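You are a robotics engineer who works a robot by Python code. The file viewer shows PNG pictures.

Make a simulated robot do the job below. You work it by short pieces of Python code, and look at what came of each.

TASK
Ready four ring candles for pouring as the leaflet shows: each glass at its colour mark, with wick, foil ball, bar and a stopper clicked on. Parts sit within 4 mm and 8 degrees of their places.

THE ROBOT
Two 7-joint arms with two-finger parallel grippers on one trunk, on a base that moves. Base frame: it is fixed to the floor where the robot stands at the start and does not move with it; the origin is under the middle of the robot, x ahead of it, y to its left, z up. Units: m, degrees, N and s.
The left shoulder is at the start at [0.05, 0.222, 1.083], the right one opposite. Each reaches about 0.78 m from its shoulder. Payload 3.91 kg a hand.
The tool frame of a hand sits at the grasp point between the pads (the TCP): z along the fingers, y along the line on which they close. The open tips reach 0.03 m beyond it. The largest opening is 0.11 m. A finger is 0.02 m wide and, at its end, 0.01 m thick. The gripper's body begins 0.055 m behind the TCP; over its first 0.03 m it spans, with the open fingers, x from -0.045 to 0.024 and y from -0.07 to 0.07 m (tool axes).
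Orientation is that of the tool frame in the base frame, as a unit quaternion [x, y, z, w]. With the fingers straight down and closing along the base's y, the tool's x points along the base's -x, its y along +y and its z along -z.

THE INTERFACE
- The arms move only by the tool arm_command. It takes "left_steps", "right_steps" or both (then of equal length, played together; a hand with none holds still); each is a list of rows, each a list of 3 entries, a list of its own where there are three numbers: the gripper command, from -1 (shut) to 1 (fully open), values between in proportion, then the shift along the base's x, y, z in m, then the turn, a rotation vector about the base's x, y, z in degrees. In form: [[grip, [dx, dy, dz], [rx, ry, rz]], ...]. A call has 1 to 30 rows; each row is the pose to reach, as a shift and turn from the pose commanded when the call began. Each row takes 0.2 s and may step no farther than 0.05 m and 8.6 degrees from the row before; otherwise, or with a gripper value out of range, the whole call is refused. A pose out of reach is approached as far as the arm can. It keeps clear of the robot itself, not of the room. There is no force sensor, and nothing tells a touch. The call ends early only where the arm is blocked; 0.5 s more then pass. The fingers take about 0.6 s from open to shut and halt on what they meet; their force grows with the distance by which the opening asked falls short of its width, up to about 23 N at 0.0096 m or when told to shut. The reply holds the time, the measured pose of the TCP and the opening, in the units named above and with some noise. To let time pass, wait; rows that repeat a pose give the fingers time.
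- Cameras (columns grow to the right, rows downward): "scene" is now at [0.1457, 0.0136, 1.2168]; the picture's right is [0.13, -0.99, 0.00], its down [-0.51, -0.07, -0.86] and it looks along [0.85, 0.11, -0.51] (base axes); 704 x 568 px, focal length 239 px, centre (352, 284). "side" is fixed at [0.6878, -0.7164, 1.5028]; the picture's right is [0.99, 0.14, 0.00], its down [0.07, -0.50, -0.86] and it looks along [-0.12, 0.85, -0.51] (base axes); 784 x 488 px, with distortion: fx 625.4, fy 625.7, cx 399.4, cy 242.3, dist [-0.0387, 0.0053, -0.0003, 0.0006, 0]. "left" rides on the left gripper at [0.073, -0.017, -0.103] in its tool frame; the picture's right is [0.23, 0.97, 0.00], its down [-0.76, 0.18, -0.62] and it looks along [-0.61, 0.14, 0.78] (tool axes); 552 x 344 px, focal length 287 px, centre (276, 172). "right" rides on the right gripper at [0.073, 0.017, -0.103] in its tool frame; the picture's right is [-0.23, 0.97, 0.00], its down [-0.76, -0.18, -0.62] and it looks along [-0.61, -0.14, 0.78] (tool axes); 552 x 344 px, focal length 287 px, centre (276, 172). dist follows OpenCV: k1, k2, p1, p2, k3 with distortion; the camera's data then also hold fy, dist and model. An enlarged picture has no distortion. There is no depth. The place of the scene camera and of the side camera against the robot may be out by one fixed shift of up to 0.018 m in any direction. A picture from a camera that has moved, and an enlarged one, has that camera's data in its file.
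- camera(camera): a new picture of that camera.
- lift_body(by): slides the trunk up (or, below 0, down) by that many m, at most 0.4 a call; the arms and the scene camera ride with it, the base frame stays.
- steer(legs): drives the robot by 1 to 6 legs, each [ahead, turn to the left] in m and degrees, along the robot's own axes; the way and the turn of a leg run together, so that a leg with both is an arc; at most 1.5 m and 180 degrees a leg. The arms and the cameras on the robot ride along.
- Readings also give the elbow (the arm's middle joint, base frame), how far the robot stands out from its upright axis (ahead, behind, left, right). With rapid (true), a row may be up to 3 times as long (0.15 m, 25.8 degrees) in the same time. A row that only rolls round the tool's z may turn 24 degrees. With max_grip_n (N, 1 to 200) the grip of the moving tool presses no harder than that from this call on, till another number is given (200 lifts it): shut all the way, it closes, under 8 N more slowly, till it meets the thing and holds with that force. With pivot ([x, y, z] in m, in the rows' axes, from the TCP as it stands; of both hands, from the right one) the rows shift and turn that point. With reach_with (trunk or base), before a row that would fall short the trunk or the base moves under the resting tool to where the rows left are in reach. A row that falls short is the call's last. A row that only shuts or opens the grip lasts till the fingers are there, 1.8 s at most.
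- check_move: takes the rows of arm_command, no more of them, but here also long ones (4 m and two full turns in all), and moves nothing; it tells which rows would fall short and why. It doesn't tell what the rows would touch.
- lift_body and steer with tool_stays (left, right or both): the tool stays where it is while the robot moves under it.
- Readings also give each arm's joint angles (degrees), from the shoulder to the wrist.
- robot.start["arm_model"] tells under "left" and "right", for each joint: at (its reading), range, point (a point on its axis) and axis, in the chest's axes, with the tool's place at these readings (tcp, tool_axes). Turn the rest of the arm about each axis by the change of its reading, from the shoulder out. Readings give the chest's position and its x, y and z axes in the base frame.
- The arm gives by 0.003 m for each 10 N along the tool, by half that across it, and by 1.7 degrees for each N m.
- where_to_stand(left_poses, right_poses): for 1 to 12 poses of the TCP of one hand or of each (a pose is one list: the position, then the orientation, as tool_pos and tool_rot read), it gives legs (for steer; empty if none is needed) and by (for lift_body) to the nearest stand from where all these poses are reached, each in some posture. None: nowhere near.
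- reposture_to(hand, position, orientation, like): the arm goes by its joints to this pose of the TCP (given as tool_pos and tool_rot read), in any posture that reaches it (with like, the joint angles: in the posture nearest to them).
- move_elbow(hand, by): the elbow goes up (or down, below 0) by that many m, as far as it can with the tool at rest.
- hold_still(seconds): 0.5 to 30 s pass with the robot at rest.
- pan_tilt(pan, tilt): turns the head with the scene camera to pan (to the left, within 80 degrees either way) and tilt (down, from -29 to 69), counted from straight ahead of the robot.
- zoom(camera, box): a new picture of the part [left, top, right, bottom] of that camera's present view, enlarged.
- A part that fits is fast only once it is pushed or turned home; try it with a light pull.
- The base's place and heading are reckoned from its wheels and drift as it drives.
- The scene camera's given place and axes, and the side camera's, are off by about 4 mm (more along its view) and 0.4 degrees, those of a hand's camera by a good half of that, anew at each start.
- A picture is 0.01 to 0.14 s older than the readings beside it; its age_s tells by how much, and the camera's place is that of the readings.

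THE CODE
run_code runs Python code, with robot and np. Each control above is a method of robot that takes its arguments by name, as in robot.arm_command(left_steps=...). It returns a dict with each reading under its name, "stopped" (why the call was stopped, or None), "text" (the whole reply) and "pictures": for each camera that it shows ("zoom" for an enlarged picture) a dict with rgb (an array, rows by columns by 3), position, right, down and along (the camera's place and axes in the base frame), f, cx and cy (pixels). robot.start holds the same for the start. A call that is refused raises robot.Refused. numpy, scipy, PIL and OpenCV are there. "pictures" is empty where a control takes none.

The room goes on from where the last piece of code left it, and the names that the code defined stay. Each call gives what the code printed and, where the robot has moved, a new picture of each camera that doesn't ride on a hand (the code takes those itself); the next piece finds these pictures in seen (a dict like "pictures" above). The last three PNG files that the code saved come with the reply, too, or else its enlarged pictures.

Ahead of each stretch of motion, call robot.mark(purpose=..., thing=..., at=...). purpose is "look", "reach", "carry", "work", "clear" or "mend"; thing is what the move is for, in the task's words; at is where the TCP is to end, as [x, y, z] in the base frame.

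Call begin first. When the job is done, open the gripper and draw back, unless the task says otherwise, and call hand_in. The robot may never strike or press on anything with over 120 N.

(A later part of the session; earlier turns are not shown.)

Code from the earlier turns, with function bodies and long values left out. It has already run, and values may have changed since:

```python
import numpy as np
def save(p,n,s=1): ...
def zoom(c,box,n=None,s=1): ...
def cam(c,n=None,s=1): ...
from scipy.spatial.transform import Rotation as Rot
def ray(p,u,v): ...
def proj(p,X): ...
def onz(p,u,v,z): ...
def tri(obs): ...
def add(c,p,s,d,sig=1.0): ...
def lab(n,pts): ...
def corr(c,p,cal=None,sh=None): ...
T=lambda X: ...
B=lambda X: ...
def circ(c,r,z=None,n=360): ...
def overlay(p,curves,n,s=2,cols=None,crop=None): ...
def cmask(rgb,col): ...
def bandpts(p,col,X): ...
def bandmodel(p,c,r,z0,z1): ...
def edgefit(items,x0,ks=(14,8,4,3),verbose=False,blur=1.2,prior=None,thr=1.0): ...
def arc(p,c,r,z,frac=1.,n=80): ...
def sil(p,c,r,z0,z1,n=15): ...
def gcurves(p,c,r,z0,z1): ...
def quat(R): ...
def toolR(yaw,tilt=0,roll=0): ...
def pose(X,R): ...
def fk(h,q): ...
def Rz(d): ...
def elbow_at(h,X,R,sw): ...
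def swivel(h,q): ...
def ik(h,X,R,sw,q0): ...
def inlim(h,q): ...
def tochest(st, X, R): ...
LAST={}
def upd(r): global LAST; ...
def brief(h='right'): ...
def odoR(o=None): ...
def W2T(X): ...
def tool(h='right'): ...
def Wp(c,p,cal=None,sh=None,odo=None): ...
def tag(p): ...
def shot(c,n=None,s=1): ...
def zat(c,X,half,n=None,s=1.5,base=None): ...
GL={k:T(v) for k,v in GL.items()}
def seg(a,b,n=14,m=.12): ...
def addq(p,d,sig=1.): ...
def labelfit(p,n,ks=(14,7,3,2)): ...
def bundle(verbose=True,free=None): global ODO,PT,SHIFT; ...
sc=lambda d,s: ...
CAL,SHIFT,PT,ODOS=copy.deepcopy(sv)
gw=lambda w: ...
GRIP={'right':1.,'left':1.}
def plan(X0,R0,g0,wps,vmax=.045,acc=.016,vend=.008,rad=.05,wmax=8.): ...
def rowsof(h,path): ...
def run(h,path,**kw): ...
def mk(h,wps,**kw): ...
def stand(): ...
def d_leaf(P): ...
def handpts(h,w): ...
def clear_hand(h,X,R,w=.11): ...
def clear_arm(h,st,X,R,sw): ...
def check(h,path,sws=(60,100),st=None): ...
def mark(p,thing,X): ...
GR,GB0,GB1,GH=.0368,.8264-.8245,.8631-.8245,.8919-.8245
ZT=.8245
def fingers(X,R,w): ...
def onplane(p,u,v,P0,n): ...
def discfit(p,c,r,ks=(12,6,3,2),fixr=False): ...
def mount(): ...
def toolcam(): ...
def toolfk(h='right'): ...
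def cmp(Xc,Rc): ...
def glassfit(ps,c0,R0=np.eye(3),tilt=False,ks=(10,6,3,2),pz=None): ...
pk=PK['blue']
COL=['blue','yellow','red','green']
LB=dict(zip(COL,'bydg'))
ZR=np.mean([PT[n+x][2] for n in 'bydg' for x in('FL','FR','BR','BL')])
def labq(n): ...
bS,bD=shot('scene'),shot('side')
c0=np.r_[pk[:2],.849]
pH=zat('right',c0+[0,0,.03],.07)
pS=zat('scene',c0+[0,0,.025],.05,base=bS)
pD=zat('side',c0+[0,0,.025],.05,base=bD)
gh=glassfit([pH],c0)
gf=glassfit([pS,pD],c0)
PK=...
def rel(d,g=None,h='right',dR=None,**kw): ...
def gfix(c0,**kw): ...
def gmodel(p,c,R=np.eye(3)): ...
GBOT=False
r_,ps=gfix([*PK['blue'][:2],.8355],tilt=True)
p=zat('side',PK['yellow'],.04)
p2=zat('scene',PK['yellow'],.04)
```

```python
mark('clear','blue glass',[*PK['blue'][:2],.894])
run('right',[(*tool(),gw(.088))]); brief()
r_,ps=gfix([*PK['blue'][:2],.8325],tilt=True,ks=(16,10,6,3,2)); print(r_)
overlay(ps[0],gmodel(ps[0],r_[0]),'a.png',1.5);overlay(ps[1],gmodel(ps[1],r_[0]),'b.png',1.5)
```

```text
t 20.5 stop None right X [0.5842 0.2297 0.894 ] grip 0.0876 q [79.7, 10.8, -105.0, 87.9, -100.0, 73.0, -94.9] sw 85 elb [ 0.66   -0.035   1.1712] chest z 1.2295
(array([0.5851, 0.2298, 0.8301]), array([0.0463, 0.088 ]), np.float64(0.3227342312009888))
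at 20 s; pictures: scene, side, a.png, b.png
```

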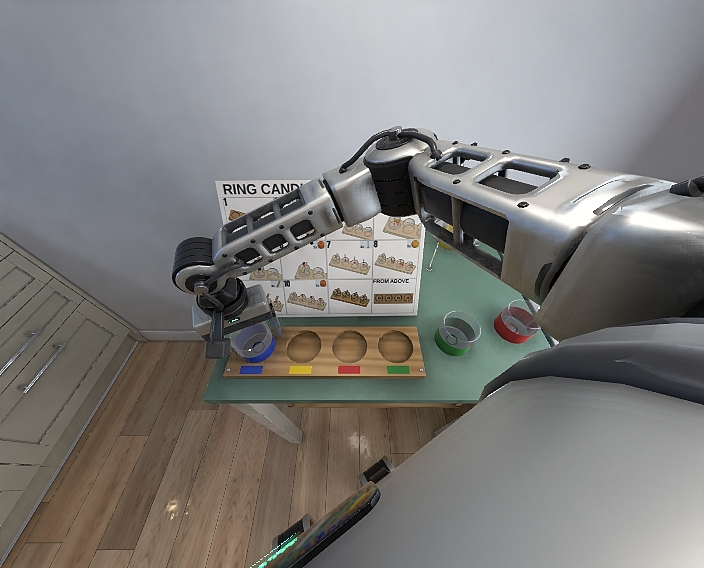

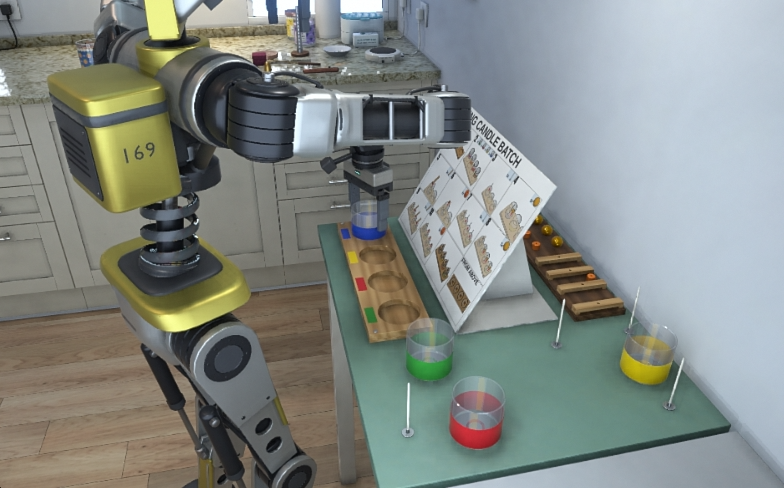

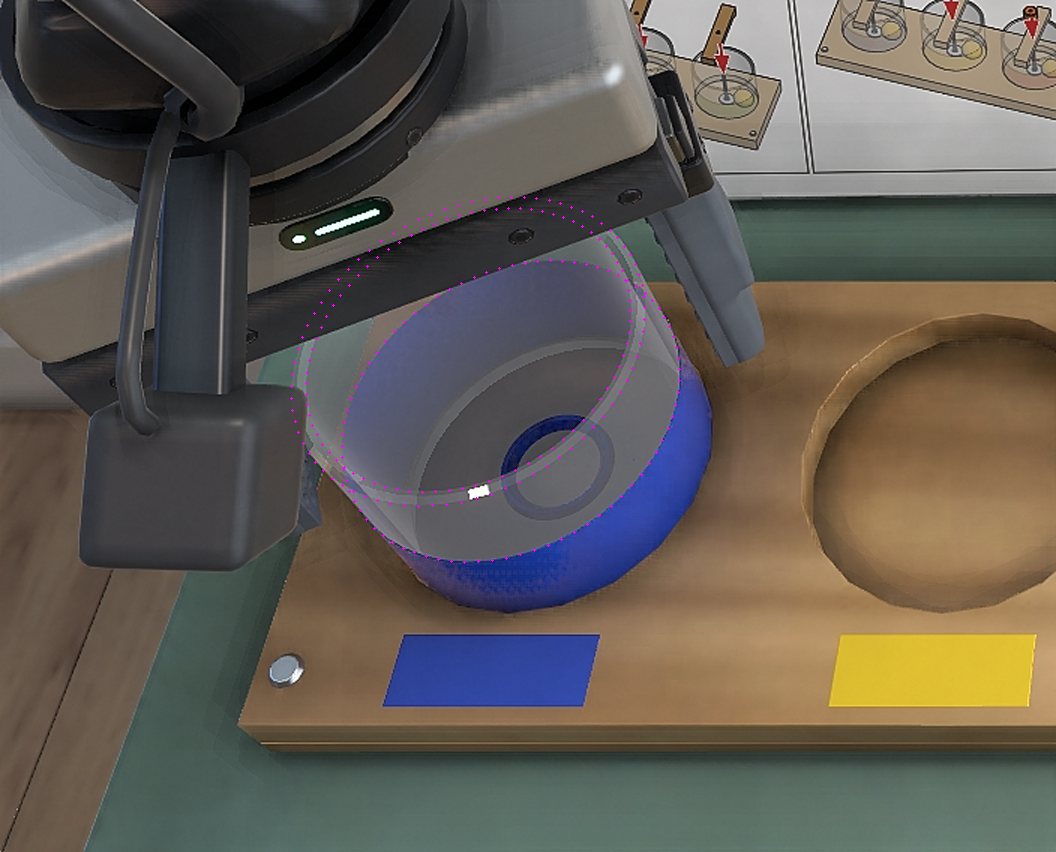

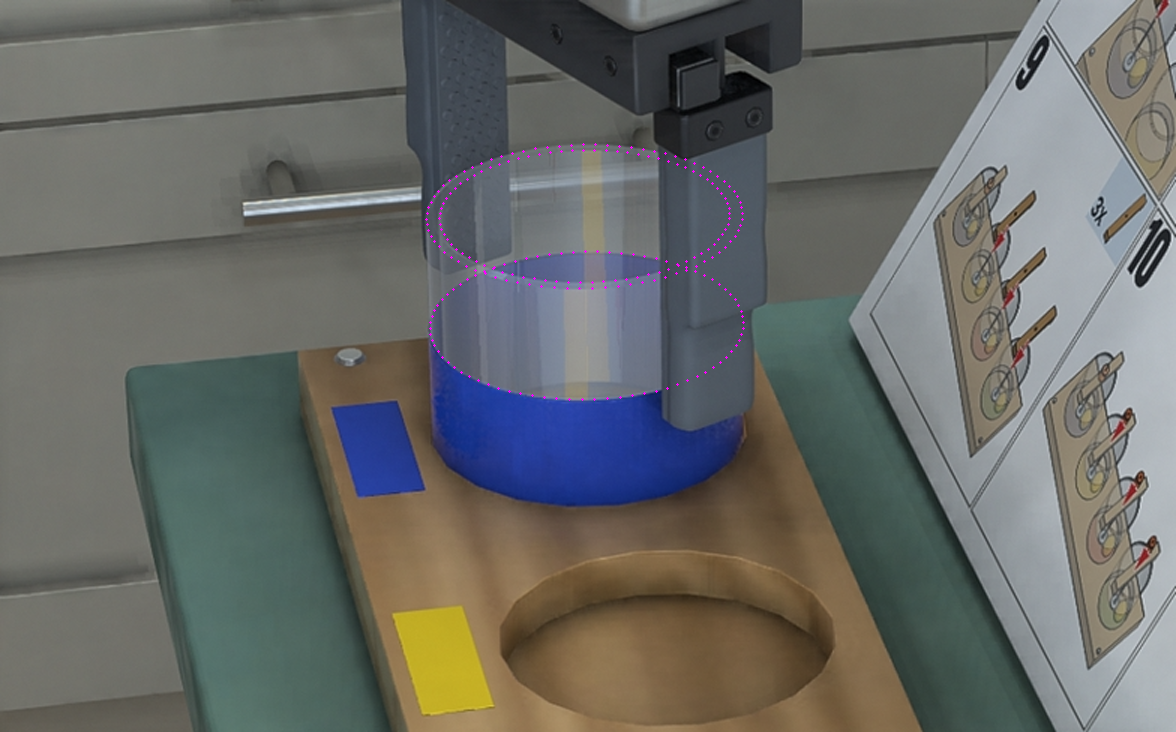

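```python
ZG=.8300; GBOT=True
for k in('yellow','red','green'):
    r_,_=gfix([*GL[k][:2],ZT]); print(k,r_,GL[k]); 
    if np.linalg.norm(r_[0][:2]-GL[k][:2])<.003: GL[k]=r_[0]
g=GL['yellow']; Rg=toolR(-5,15); gp=np.array([g[0],g[1],ZT+GH-.014])-.01*Rg[:,2]
X,R=tool()
path=mk('right',[(X+[0,0,.07],R,gw(.092),.03),([.64,-.22,.995],None,None,.1),(gp+[-.015,0,.085],Rg,gw(.092),.04),(gp,Rg,gw(.092))])
check('right',path)
```

```text
yellow (array([ 0.936 , -0.2742,  0.8248]), array([0., 0.]), np.float64(0.2747736594501782)) [ 0.9365 -0.2737  0.8235]
red (array([ 0.6332, -0.3353,  0.8246]), array([0., 0.]), np.float64(0.5039829076956756)) [ 0.6339 -0.3351  0.8235]
green (array([ 0.6047, -0.1912,  0.8243]), array([0., 0.]), np.float64(0.29245937479321377)) [ 0.6052 -0.1912  0.8235]
rows 22 hand leaf 0.043 wall 0.051 | sw60 leaf 0.107 wall 0.093 | sw100 leaf 0.082 wall 0.093 | every row is in reach
at 20 s; pictures: scene, side, 163_zoom.png, 165_zoom.png, 167_zoom.png
```

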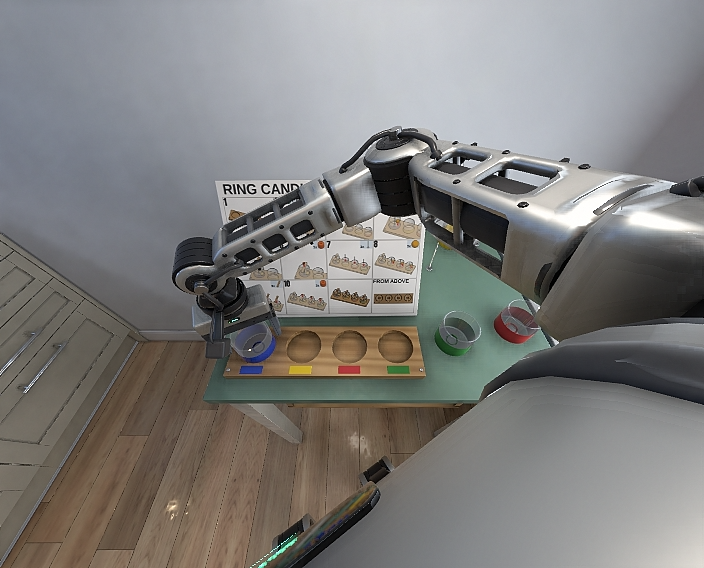

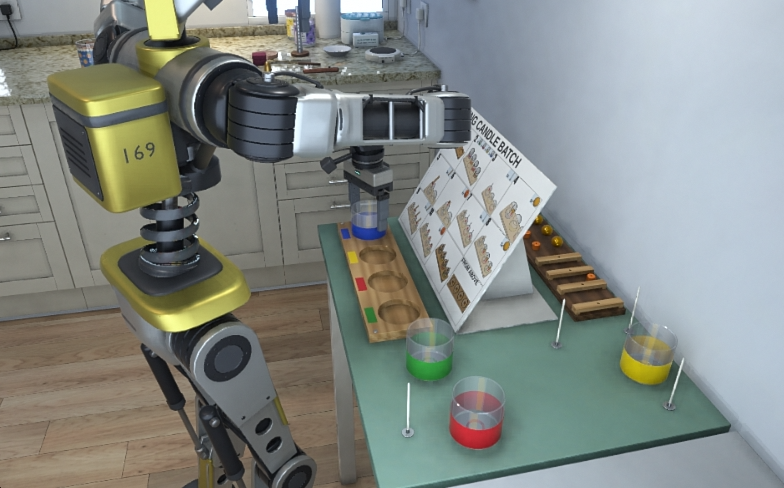

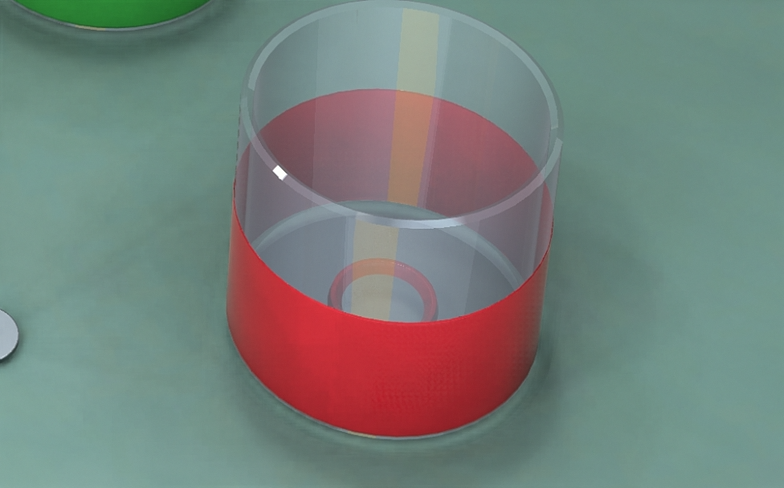

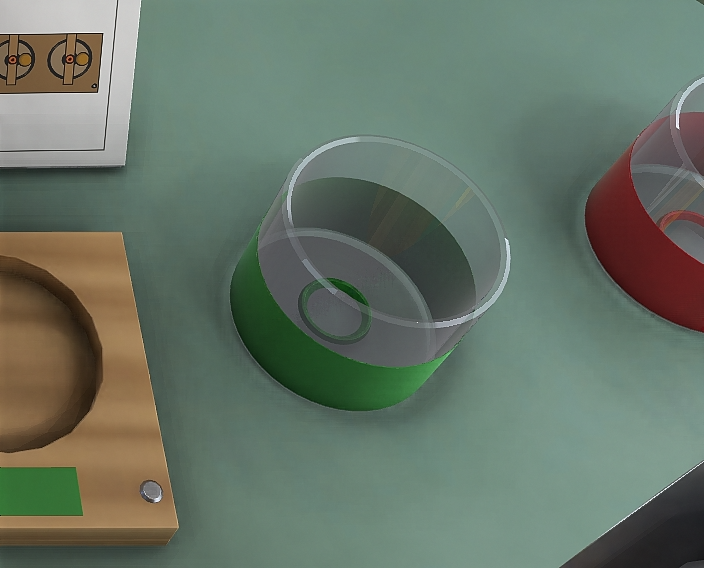

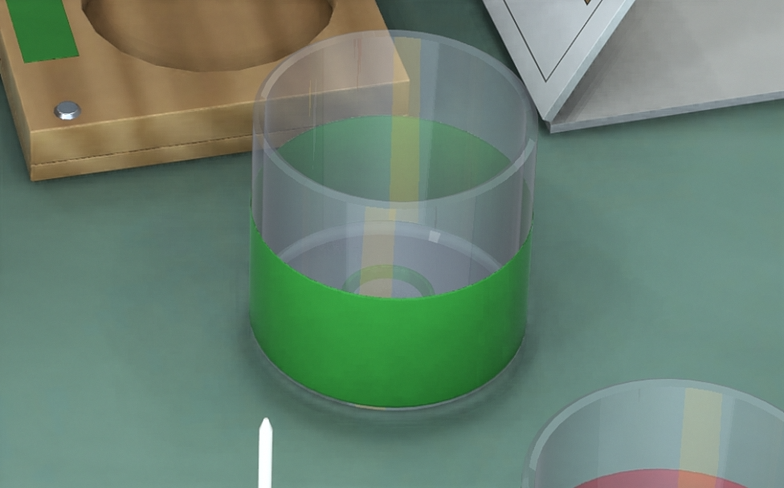

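```python
RODS={k:(PT[k][:2],.9185) for k in('w1','w2','w3','w4')}
def dense_hand(h,w):
    H=handpts(h,w);P=[]
    for x in np.linspace(-.045,.024,8):
        for y in np.linspace(-.07,.07,15): P.append([x,y,-.055,0])
    for z in np.linspace(-.055,.027,10):
        for x in(-.01,0,.01):
            for y in(-1,1):
                for t in(0,1): P.append([x,y*(w/2+t*(.01 if z>0 else .014)),z,0])
    return np.r_[H,P]
def rodclear(h,path,skip=()):
    o={}
    for k,(c,zt) in RODS.items():
        if k in skip: continue
        m=1
        for X,R,g in path:
            H=dense_hand(h,(g+1)*.055);P=H[:,:3]@R.T+X
            m=min(m,(np.hypot(np.linalg.norm(P[:,:2]-c,axis=1),np.maximum(0,P[:,2]-zt))-H[:,3]-.0016).min())
        o[k]=round(m,3)
    return o
rc=rodclear('right',path); print(rc)
if min(rc.values())>.012:
    mark('reach','yellow glass',gp)
    if run('right',path):
        cmp(gp,Rg)
        print('hand',glassfit([zat('right',g+[0,0,.04],.06,'a.png',2)],np.r_[g[:2],ZT]),g)
    brief()
```

```text
{'w1': np.float64(0.142), 'w2': np.float64(0.034), 'w3': np.float64(0.037), 'w4': np.float64(0.019)}
read [-1.6434  1.1348 -1.4689] [ 0.0221 -0.0884  0.4469]
cam [-0.5441  1.3977 -1.5404] [0.0644 0.0882 0.3419]
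fk [-1.677   0.0271 -1.4206] [-0.0164 -0.0173  0.3896]
hand (array([ 0.936 , -0.2769,  0.8236]), array([0., 0.]), np.float64(0.2423235204653298)) [ 0.936  -0.2742  0.8248]
t 25.3 stop None right X [ 0.9318 -0.2728  0.8861] grip 0.0921 q [78.7, 67.9, -110.8, 56.4, -82.1, 47.9, -155.9] sw 64 elb [ 0.6325 -0.3186  1.2028] chest z 1.2338
at 25 s; pictures: scene, side, a.png
```

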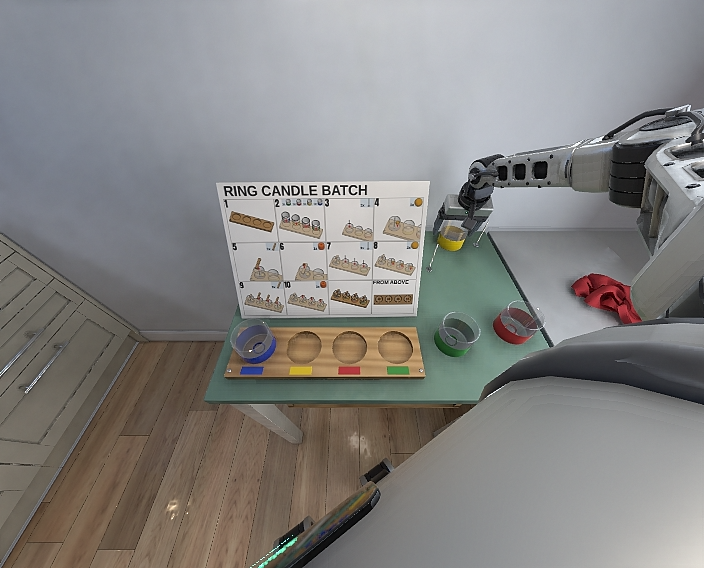

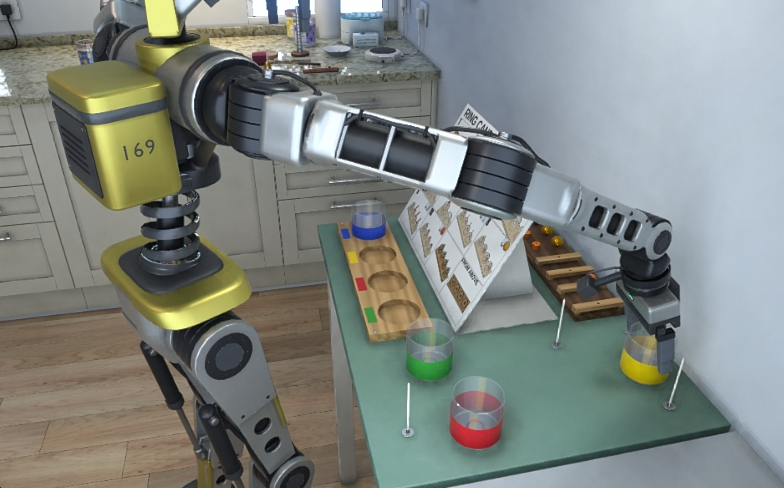

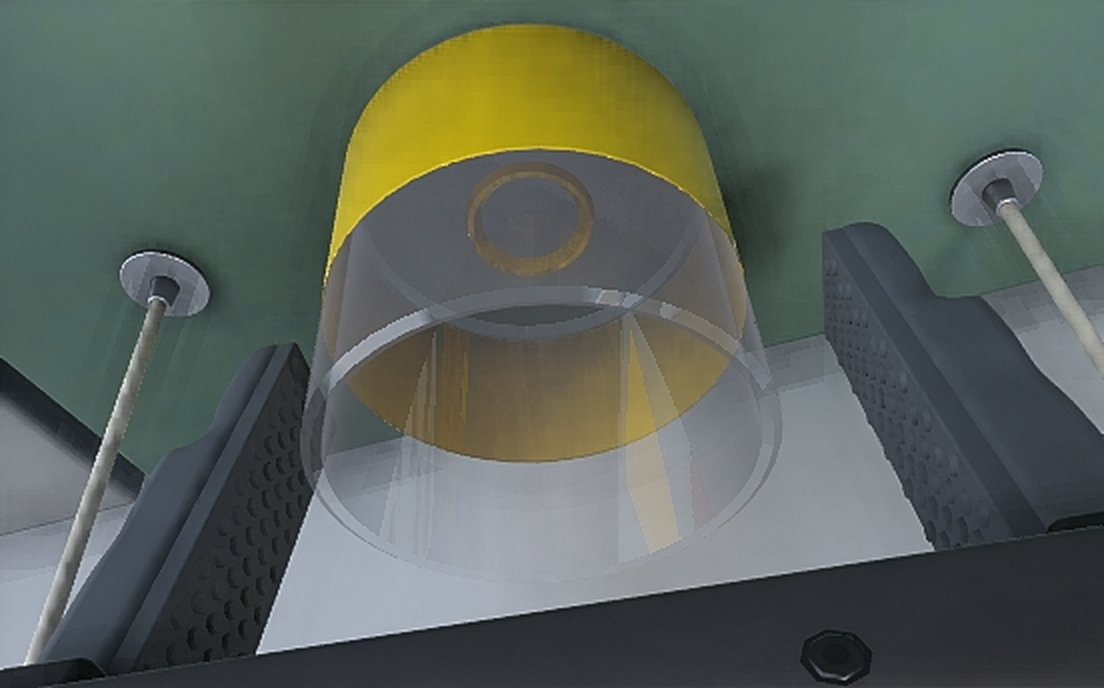

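```python
def close(d=(0,0,0),N=12,pre=None):
    X,R=tool(); X=X+np.array(d); p=([(X,R,pre)] if pre is not None else [])+[(X,R,-1.)]
    return run('right',p,max_grip_n=N)
def carry_glass(k,Rp,via):
    global GBOT
    X,R=tool(); c0=np.r_[GL[k][:2],ZT]; GBOT=True
    gh=glassfit([zat('right',c0+[0,0,.04],.06)],c0)[0]; Xc,Rc=toolcam(); off=(gh-Xc)@Rc; print('glass in tool',off)
    pk=PK[k]; Xp=np.r_[pk[:2],.848]-Rp@off
    path=mk('right',[(X+[0,0,via[0]],R,None)]+via[1]+[(Xp+[0,0,via[2]],Rp,None,.04),(Xp,Rp,None)])
    check('right',path); print(rodclear('right',path))
    mark('carry',k+' glass',Xp-[0,0,.018]); run('right',path); brief()
    r_,ps=gfix([*pk[:2],.848],tilt=True,ks=(16,10,6,3,2)); print(r_,'to go',(np.r_[pk[:2],ZG]-r_[0])*1000)
    overlay(ps[0],gmodel(ps[0],r_[0]),'a.png',1.5);overlay(ps[1],gmodel(ps[1],r_[0]),'b.png',1.5)
    return r_
close([.001,-.0035,.001],12,pre=gw(.086)); brief()
r_=carry_glass('yellow',toolR(25,15),(.115,[([.64,-.24,1.005],None,None,.1)],.065))
```

```text
t 26.5 stop None right X [ 0.9348 -0.2768  0.889 ] grip 0.0738 q [78.7, 68.0, -110.5, 55.7, -81.6, 48.2, -156.9] sw 64 elb [ 0.6305 -0.3224  1.2045] chest z 1.2338
glass in tool [ 0.0149 -0.0004  0.0624]
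rows 20 hand leaf 0.059 wall 0.051 | sw60 leaf 0.112 wall 0.092 | sw100 leaf 0.079 wall 0.092 | right hand would fall short: row 11, 12, 13, 14, 15, 16, 17, 18, 19, 20 (row 11: joint 4 at its end (1 is at the shoulder); short by 0.046 m and 2.0 degrees; another posture of the arm reaches the last pose; with reach_with the robot looks for a place from which the rows are in reach)
{'w1': np.float64(0.158), 'w2': np.float64(0.069), 'w3': np.float64(0.056), 'w4': np.float64(0.043)}
t 29.1 stop None right X [ 0.6421 -0.1964  1.0021] grip 0.0738 q [97.1, 114.7, -107.8, 144.1, -112.6, 76.7, -127.5] sw 89 elb [ 0.4361 -0.4439  1.2091] chest z 1.2293
(array([0.5814, 0.1304, 0.8462]), array([-2.8723,  1.0227]), np.float64(0.48104501412284845)) to go [  3.645    2.1027 -16.1807]
at 29 s; pictures: scene, side, a.png, b.png
```

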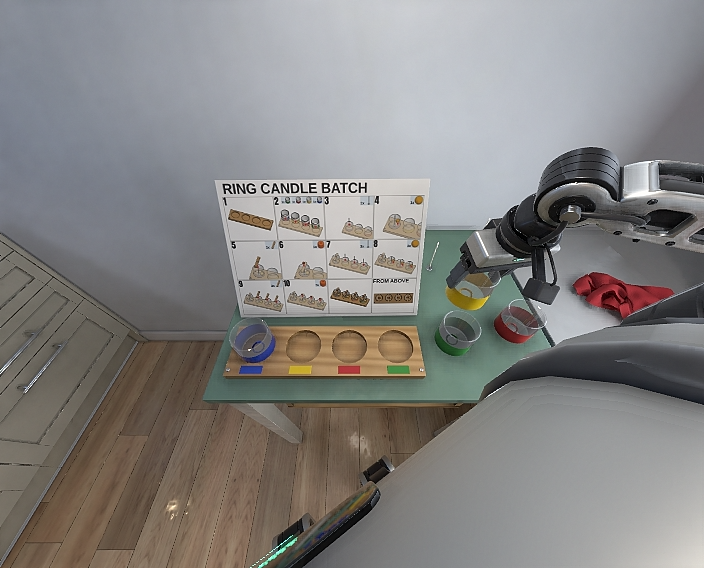

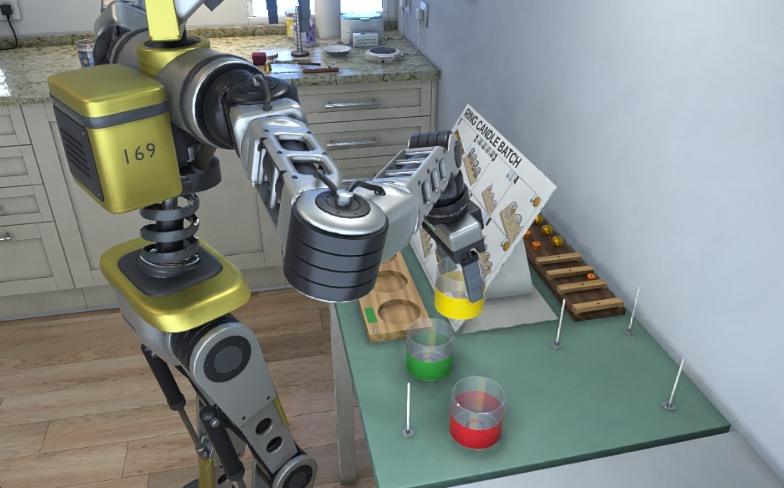

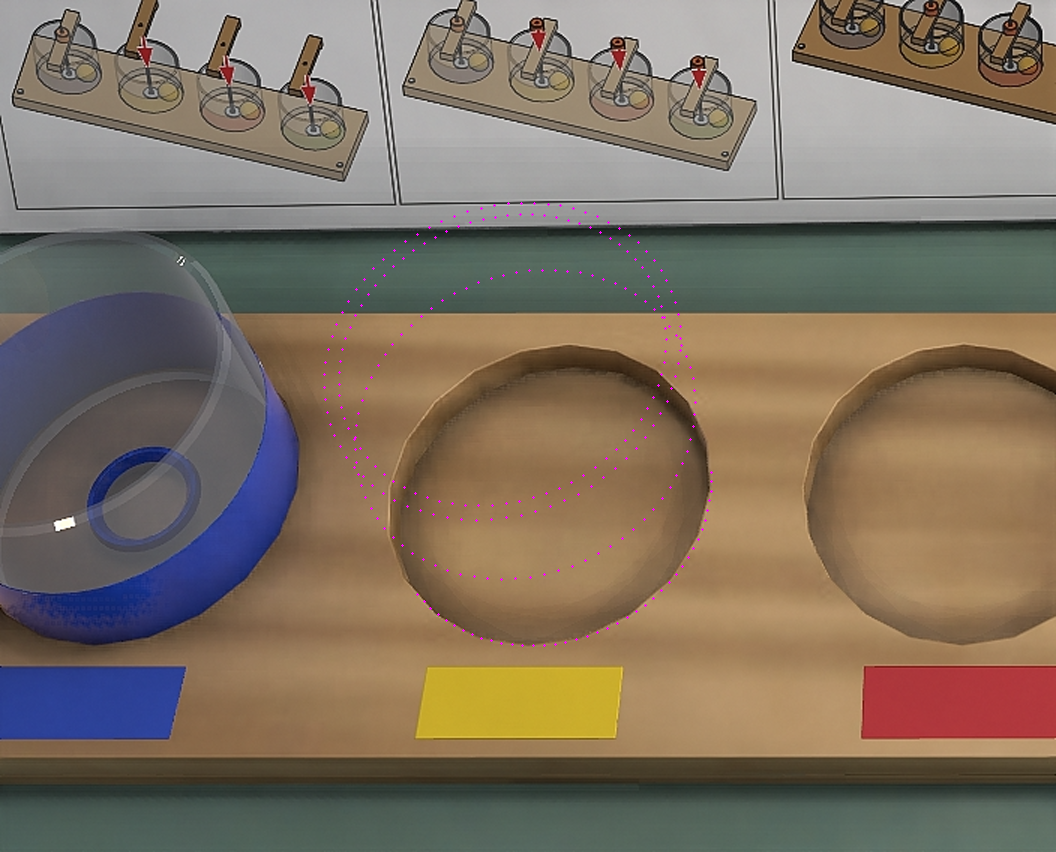

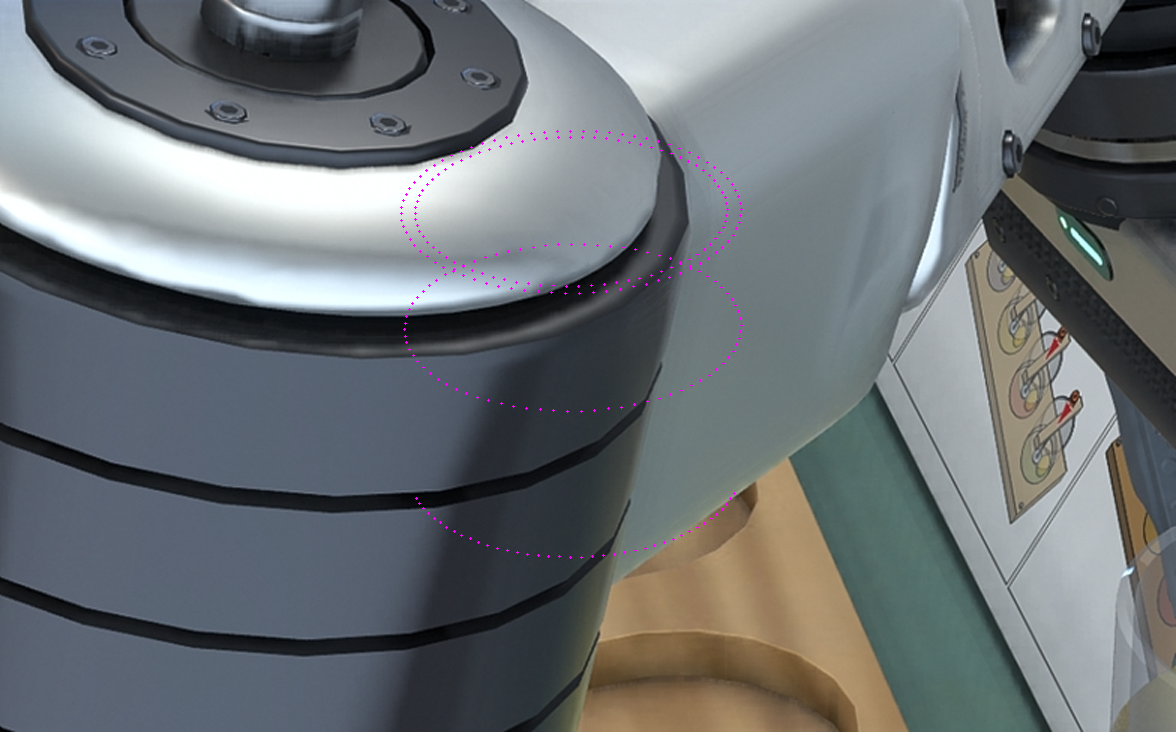

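```python
print(LAST['text'][:200])
def run(h,path,**kw):
    while path:
        n=len(path) if len(path)<=30 else min(30,(len(path)+1)//2)
        r=upd(robot.arm_command(**{h+'_steps':rowsof(h,path[:n])},**kw)); GRIP[h]=path[n-1][2]
        e=np.linalg.norm(tool(h)[0]-path[n-1][0])
        if r['stopped'] or e>.012: print('STOPPED/short',r['stopped'],e,r['text'][:250]); return False
        path=path[n:]
    return True
def check(h,path,sws=(60,100),st=None,skip=(),m=.012):
    c=np.array([clear_hand(h,X,R,(g+1)*.055) for X,R,g in path]); o='rows %d hand leaf %.3f wall %.3f'%(len(path),*c.min(0)); ok=c.min()>m
    for sw in sws:
        a=np.array([clear_arm(h,st or stand(),X,R,sw) for X,R,g in path]).min(0); o+=' | sw%d leaf %.3f wall %.3f'%(sw,*a); ok&=a.min()>m
    rc=rodclear(h,path,skip); o+=' | '+str({k:float(v) for k,v in rc.items()}); ok&=all(v>.004 for v in rc.values())
    if st is None:
        sub=path if len(path)<=30 else [path[i] for i in np.linspace(0,len(path)-1,30).round().astype(int)]
        t=robot.check_move(**{h+'_steps':rowsof(h,sub)})['text']; o+=' | '+t; ok&=t.startswith('every row')
    print(o); return bool(ok)
off=np.array([.0149,-.0004,.0624]); Rp=toolR(25,15); pk=PK['yellow']; Xp=np.r_[pk[:2],.848]-Rp@off
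path=mk('right',[([.655,-.10,1.0],None,None),([.63,.04,.99],None,None),(Xp+[0,0,.06],Rp,None)],vend=.015)
if check('right',path): run('right',path)
brief(); print(path[-1][0])
```

```text
t: 29.1
left_tool_pos: [0.2602, 0.6207, 1.2456]
left_tool_rot: [-0.423, 0.906, 0.0, 0.001]
left_grip_width: 0.1101
left_joint angles: [-29.4, 136.0, 41.2, 90.4, 128.9, -91.4, 28.6]
left_elbow: [0.0011
rows 10 hand leaf 0.066 wall 0.324 | sw60 leaf 0.185 wall 0.280 | sw100 leaf 0.082 wall 0.277 | {'w1': 0.164, 'w2': 0.17, 'w3': 0.302, 'w4': 0.304} | every row is in reach
t 31.5 stop None right X [0.5868 0.1319 0.9714] grip 0.0738 q [91.0, 29.8, -107.2, 123.9, -113.8, 78.7, -76.8] sw 81 elb [ 0.6887 -0.129   1.2296] chest z 1.2295
[0.5832 0.1321 0.9721]
at 31 s; pictures: scene, side
```

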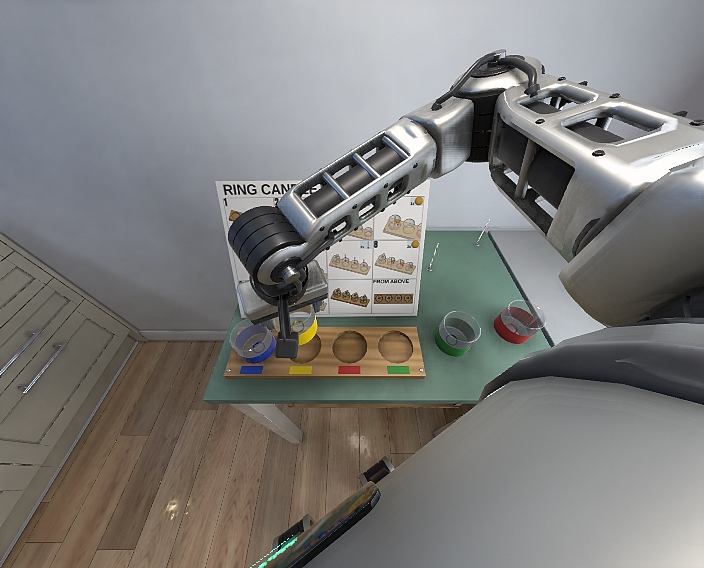

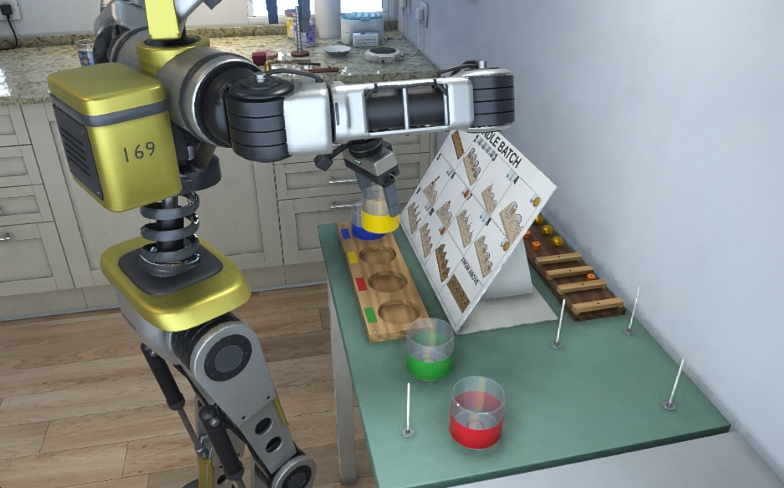

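```python
X,R=tool(); c0=X+R@off
r_,ps=gfix(c0,tilt=True,ks=(16,10,6,3,2)); print(c0,r_)
def hover(k,r_,z=.847):
    X,R=tool(); dR=Rot.from_rotvec(-np.radians(np.r_[r_[1],0])).as_matrix() if np.abs(r_[1]).max()<2 else np.eye(3)
    tgt=np.r_[PK[k][:2],z]; Xn=tgt+dR@(X-r_[0])
    return mk('right',[(Xn,dR@R,None)],vmax=.025,vend=.005)
path=hover('yellow',r_)
if np.linalg.norm(r_[0]-c0)<.005 and check('right',path):
    run('right',path); brief()
    r_,ps=gfix([*pk[:2],.847],tilt=True,ks=(10,6,3,2)); print(r_,'to go',(np.r_[pk[:2],ZG]-r_[0])*1000)
overlay(ps[0],gmodel(ps[0],r_[0]),'a.png',1.5);overlay(ps[1],gmodel(ps[1],r_[0]),'b.png',1.5)
```

```text
[0.5886 0.1322 0.9073] (array([0.5912, 0.1334, 0.9076]), array([-0.2431,  0.187 ]), np.float64(0.24947489543762688))
rows 4 hand leaf 0.079 wall 0.379 | sw60 leaf 0.158 wall 0.278 | sw100 leaf 0.077 wall 0.279 | {'w1': 0.373, 'w2': 0.331, 'w3': 0.421, 'w4': 0.526} | every row is in reach
t 32.6 stop None right X [0.5807 0.1332 0.9111] grip 0.0738 q [83.5, 27.5, -112.3, 120.1, -124.0, 74.7, -73.8] sw 81 elb [ 0.6849 -0.122   1.1908] chest z 1.2296
(array([0.5848, 0.1344, 0.8469]), array([0.3152, 0.1988]), np.float64(0.28689114527038645)) to go [  0.2076  -1.9291 -16.8767]
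at 33 s; pictures: scene, side, a.png, b.png
```

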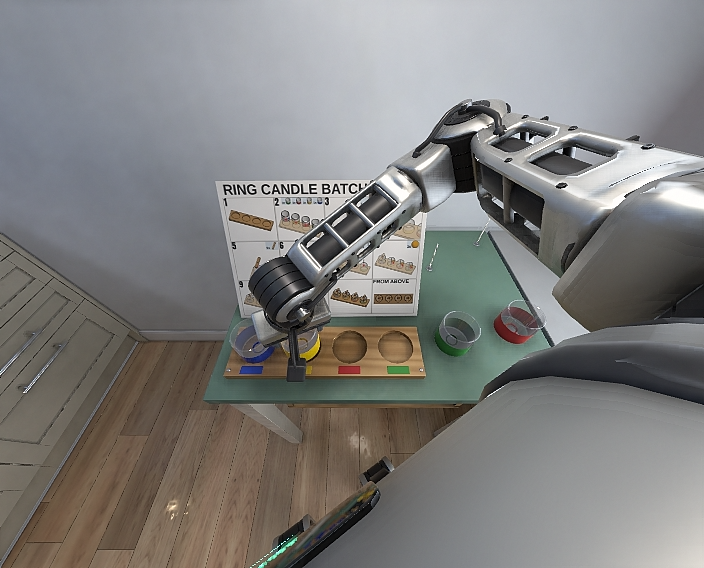

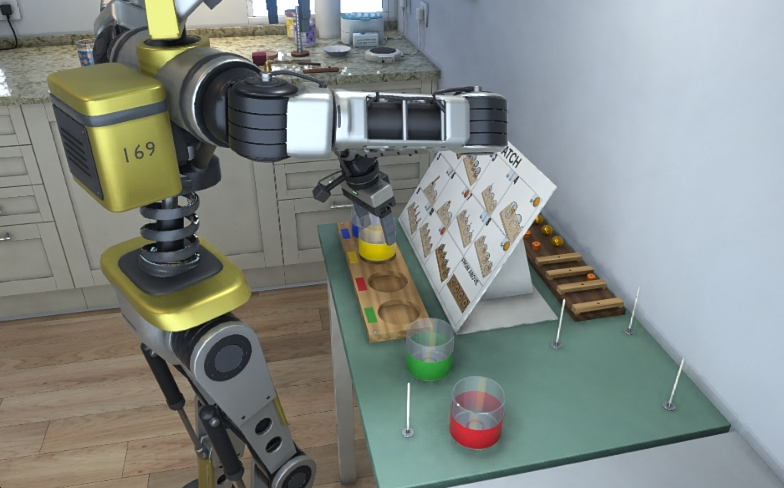

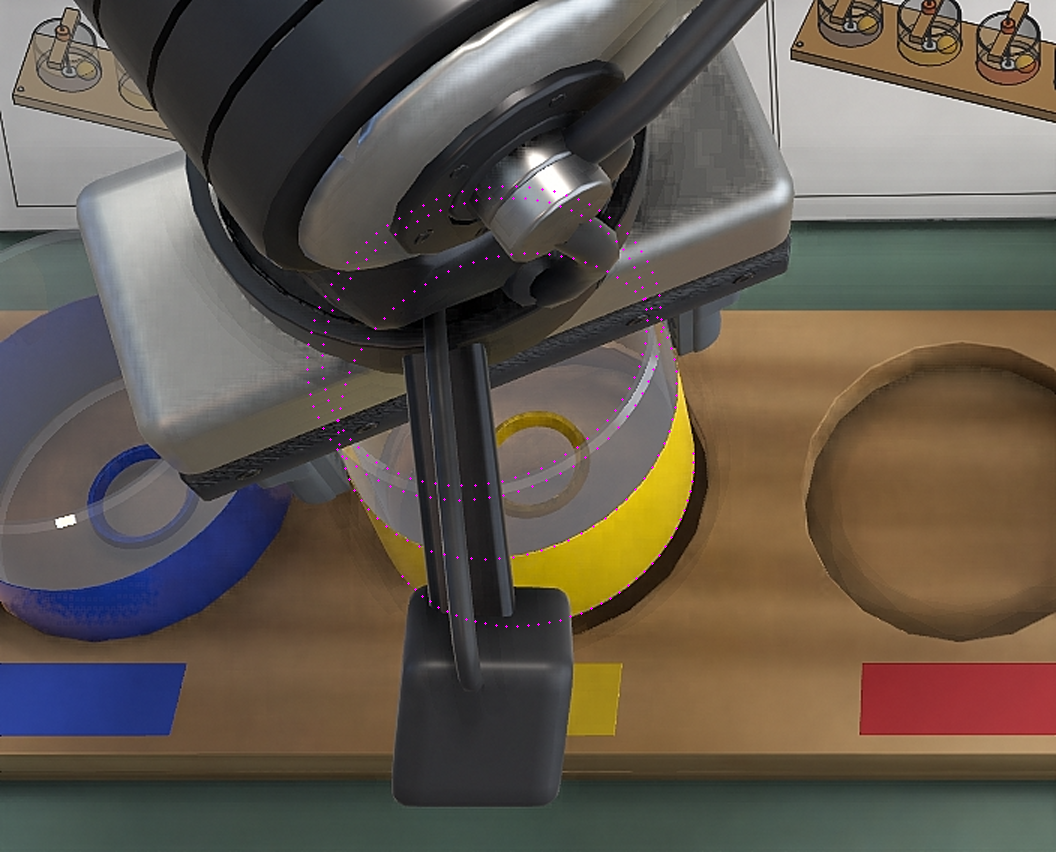

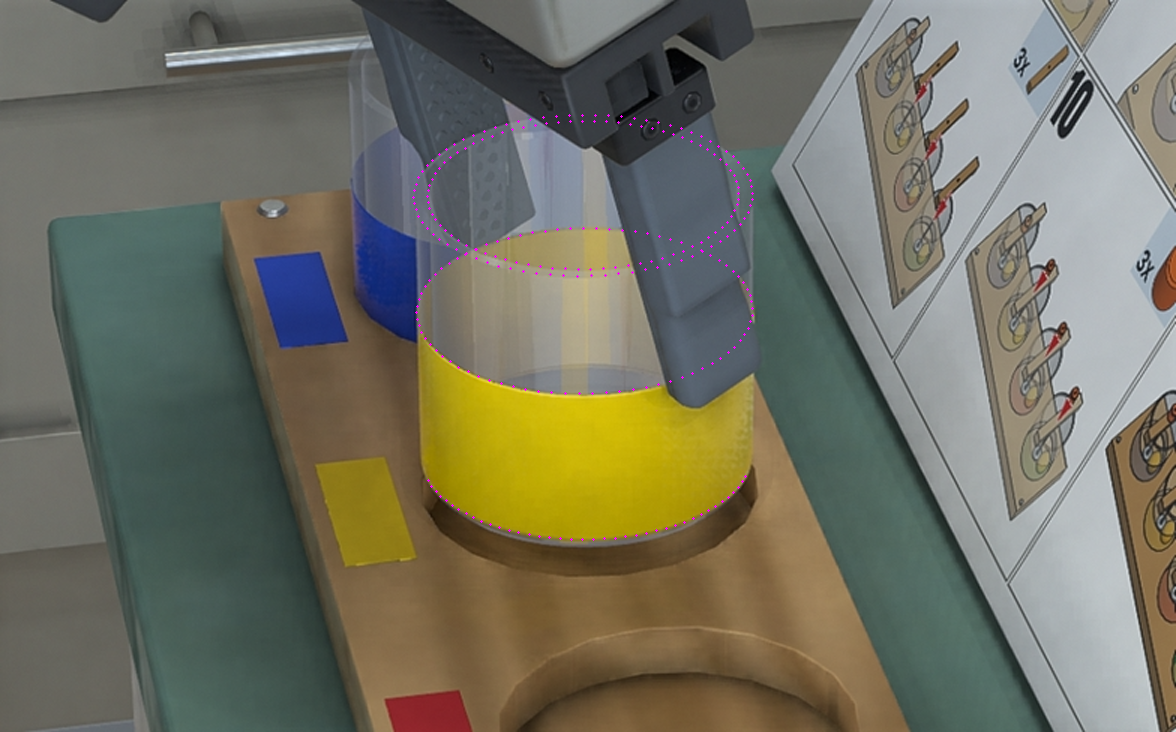

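```python
def rackcurves(labels='bydg',pockets=()):
    C=[]
    for n in labels:
        Q=labq(n); C+=[seg(Q[i],Q[(i+1)%4],(14,7)[i%2]) for i in range(4)]
    C+=[circ(PK[k],.03725,ZR,60) for k in pockets]
    return C
def shifted(p,d):
    q=dict(p); q['position']=p['position']-np.array([d[0],d[1],0]); return q
def regS(c='scene',base=None,ks=(6,3,2),verbose=False):
    """in-plane error of this camera's given place, from the colour marks"""
    base=base or shot(c); ps=[zat(c,labq(n).mean(0),.04,base=base) for n in 'bydg']
    x,e=edgefit([(p,lambda x,n=n:[C+[*x,0] for C in rackcurves(n)]) for p,n in zip(ps,'bydg')],[0,0],ks=ks,thr=3)
    if verbose: print('reg',c,x*1000,e)
    return x
def fixedpics(X,half=.05):
    b=shot('scene'); d=regS('scene',b,verbose=True)
    return [shifted(zat('scene',X,half,base=b),d),zat('side',X,half)]
def gfix(c0,**kw):
    ps=fixedpics(np.asarray(c0)+[0,0,.025]); return glassfit(ps,np.asarray(c0,float),**kw),ps
r_,ps=gfix(r_[0],tilt=True); print(r_)
d=np.r_[pk[:2],.8435]-r_[0]; print(d)
run('right',rel(d,vmax=.004,vend=.003,acc=.004)); brief()
r_,ps=gfix([*pk[:2],.8435],tilt=True); print(r_,'to go',(np.r_[pk[:2],ZG]-r_[0])*1000)
overlay(ps[1],gmodel(ps[1],r_[0]),'b.png',1.5)
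```

```text
reg scene [-0.1046 -0.003 ] 0.25735109149087365
(array([0.5848, 0.1344, 0.847 ]), array([0.3333, 0.2164]), np.float64(0.30211684052272914))
[ 0.0002 -0.0019 -0.0035]
t 33.3 stop None right X [0.5805 0.1311 0.909 ] grip 0.0738 q [83.1, 27.7, -112.7, 120.2, -124.7, 74.5, -73.5] sw 81 elb [ 0.6828 -0.1197  1.1907] chest z 1.2295
reg scene [0.0462 0.0434] 0.2602071962940138
(array([0.5837, 0.1325, 0.8434]), array([0.391 , 0.2652]), np.float64(0.4107308707383062)) to go [  1.27     0.049  -13.4001]
at 33 s; pictures: scene, side, b.png
```

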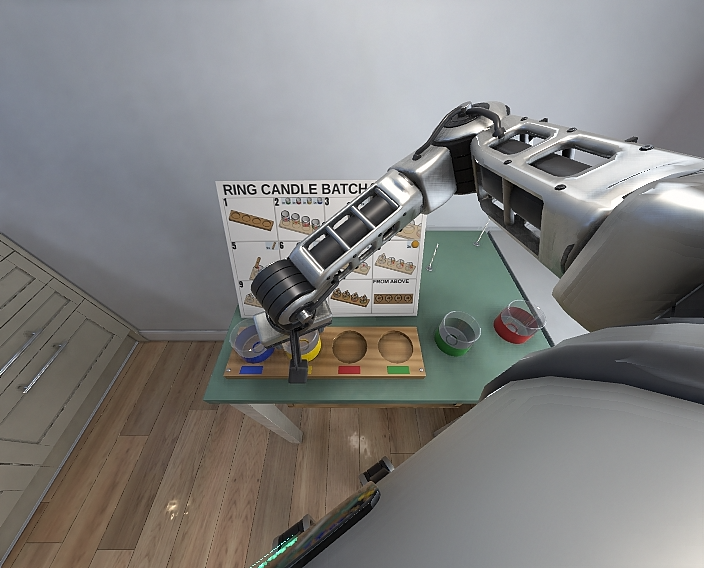

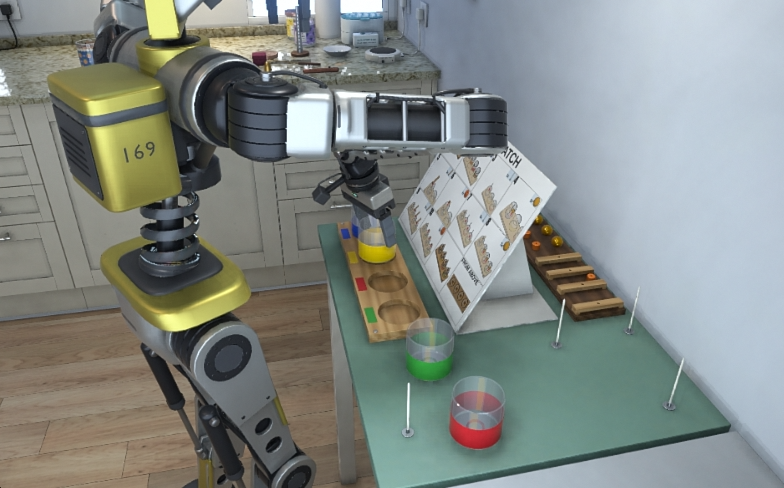

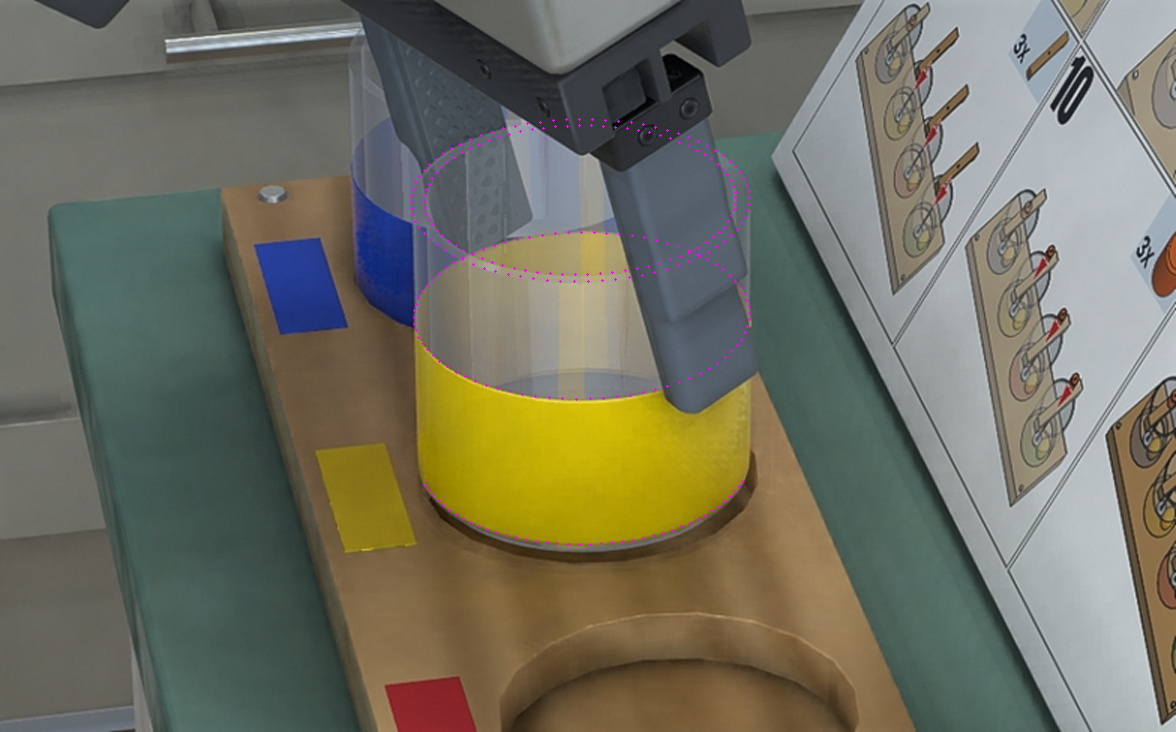

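```python
def insert(d,dz,n=3):
    X,R=tool(); d=np.array([d[0],d[1],0]); g=GRIP['right']
    return run('right',[(X+d+[0,0,-.001],R,g)]+[(X+d+[0,0,-.001+(dz+.001)*(i+1)/n],R,g) for i in range(n)])
z0=tool()[0][2]
insert([.0012,0],-.0125); brief(); print(tool()[0][2]-z0)
GBOT=False
r_,ps=gfix([*pk[:2],r_[0][2]+tool()[0][2]-z0],tilt=True); print(r_)
overlay(ps[1],gmodel(ps[1],r_[0]),'b.png',1.5)
```

```text
t 34.6 stop None right X [0.582  0.1302 0.8963] grip 0.0738 q [81.7, 27.5, -113.7, 118.8, -126.5, 73.3, -73.7] sw 81 elb [ 0.6804 -0.1181  1.1832] chest z 1.2295
-0.012699999999999934
reg scene [-0.0401  0.0086] 0.4995164161071335
(array([0.5859, 0.1321, 0.8311]), array([0.5204, 0.0934]), np.float64(0.35658581654293037))
at 35 s; pictures: scene, side, b.png
```

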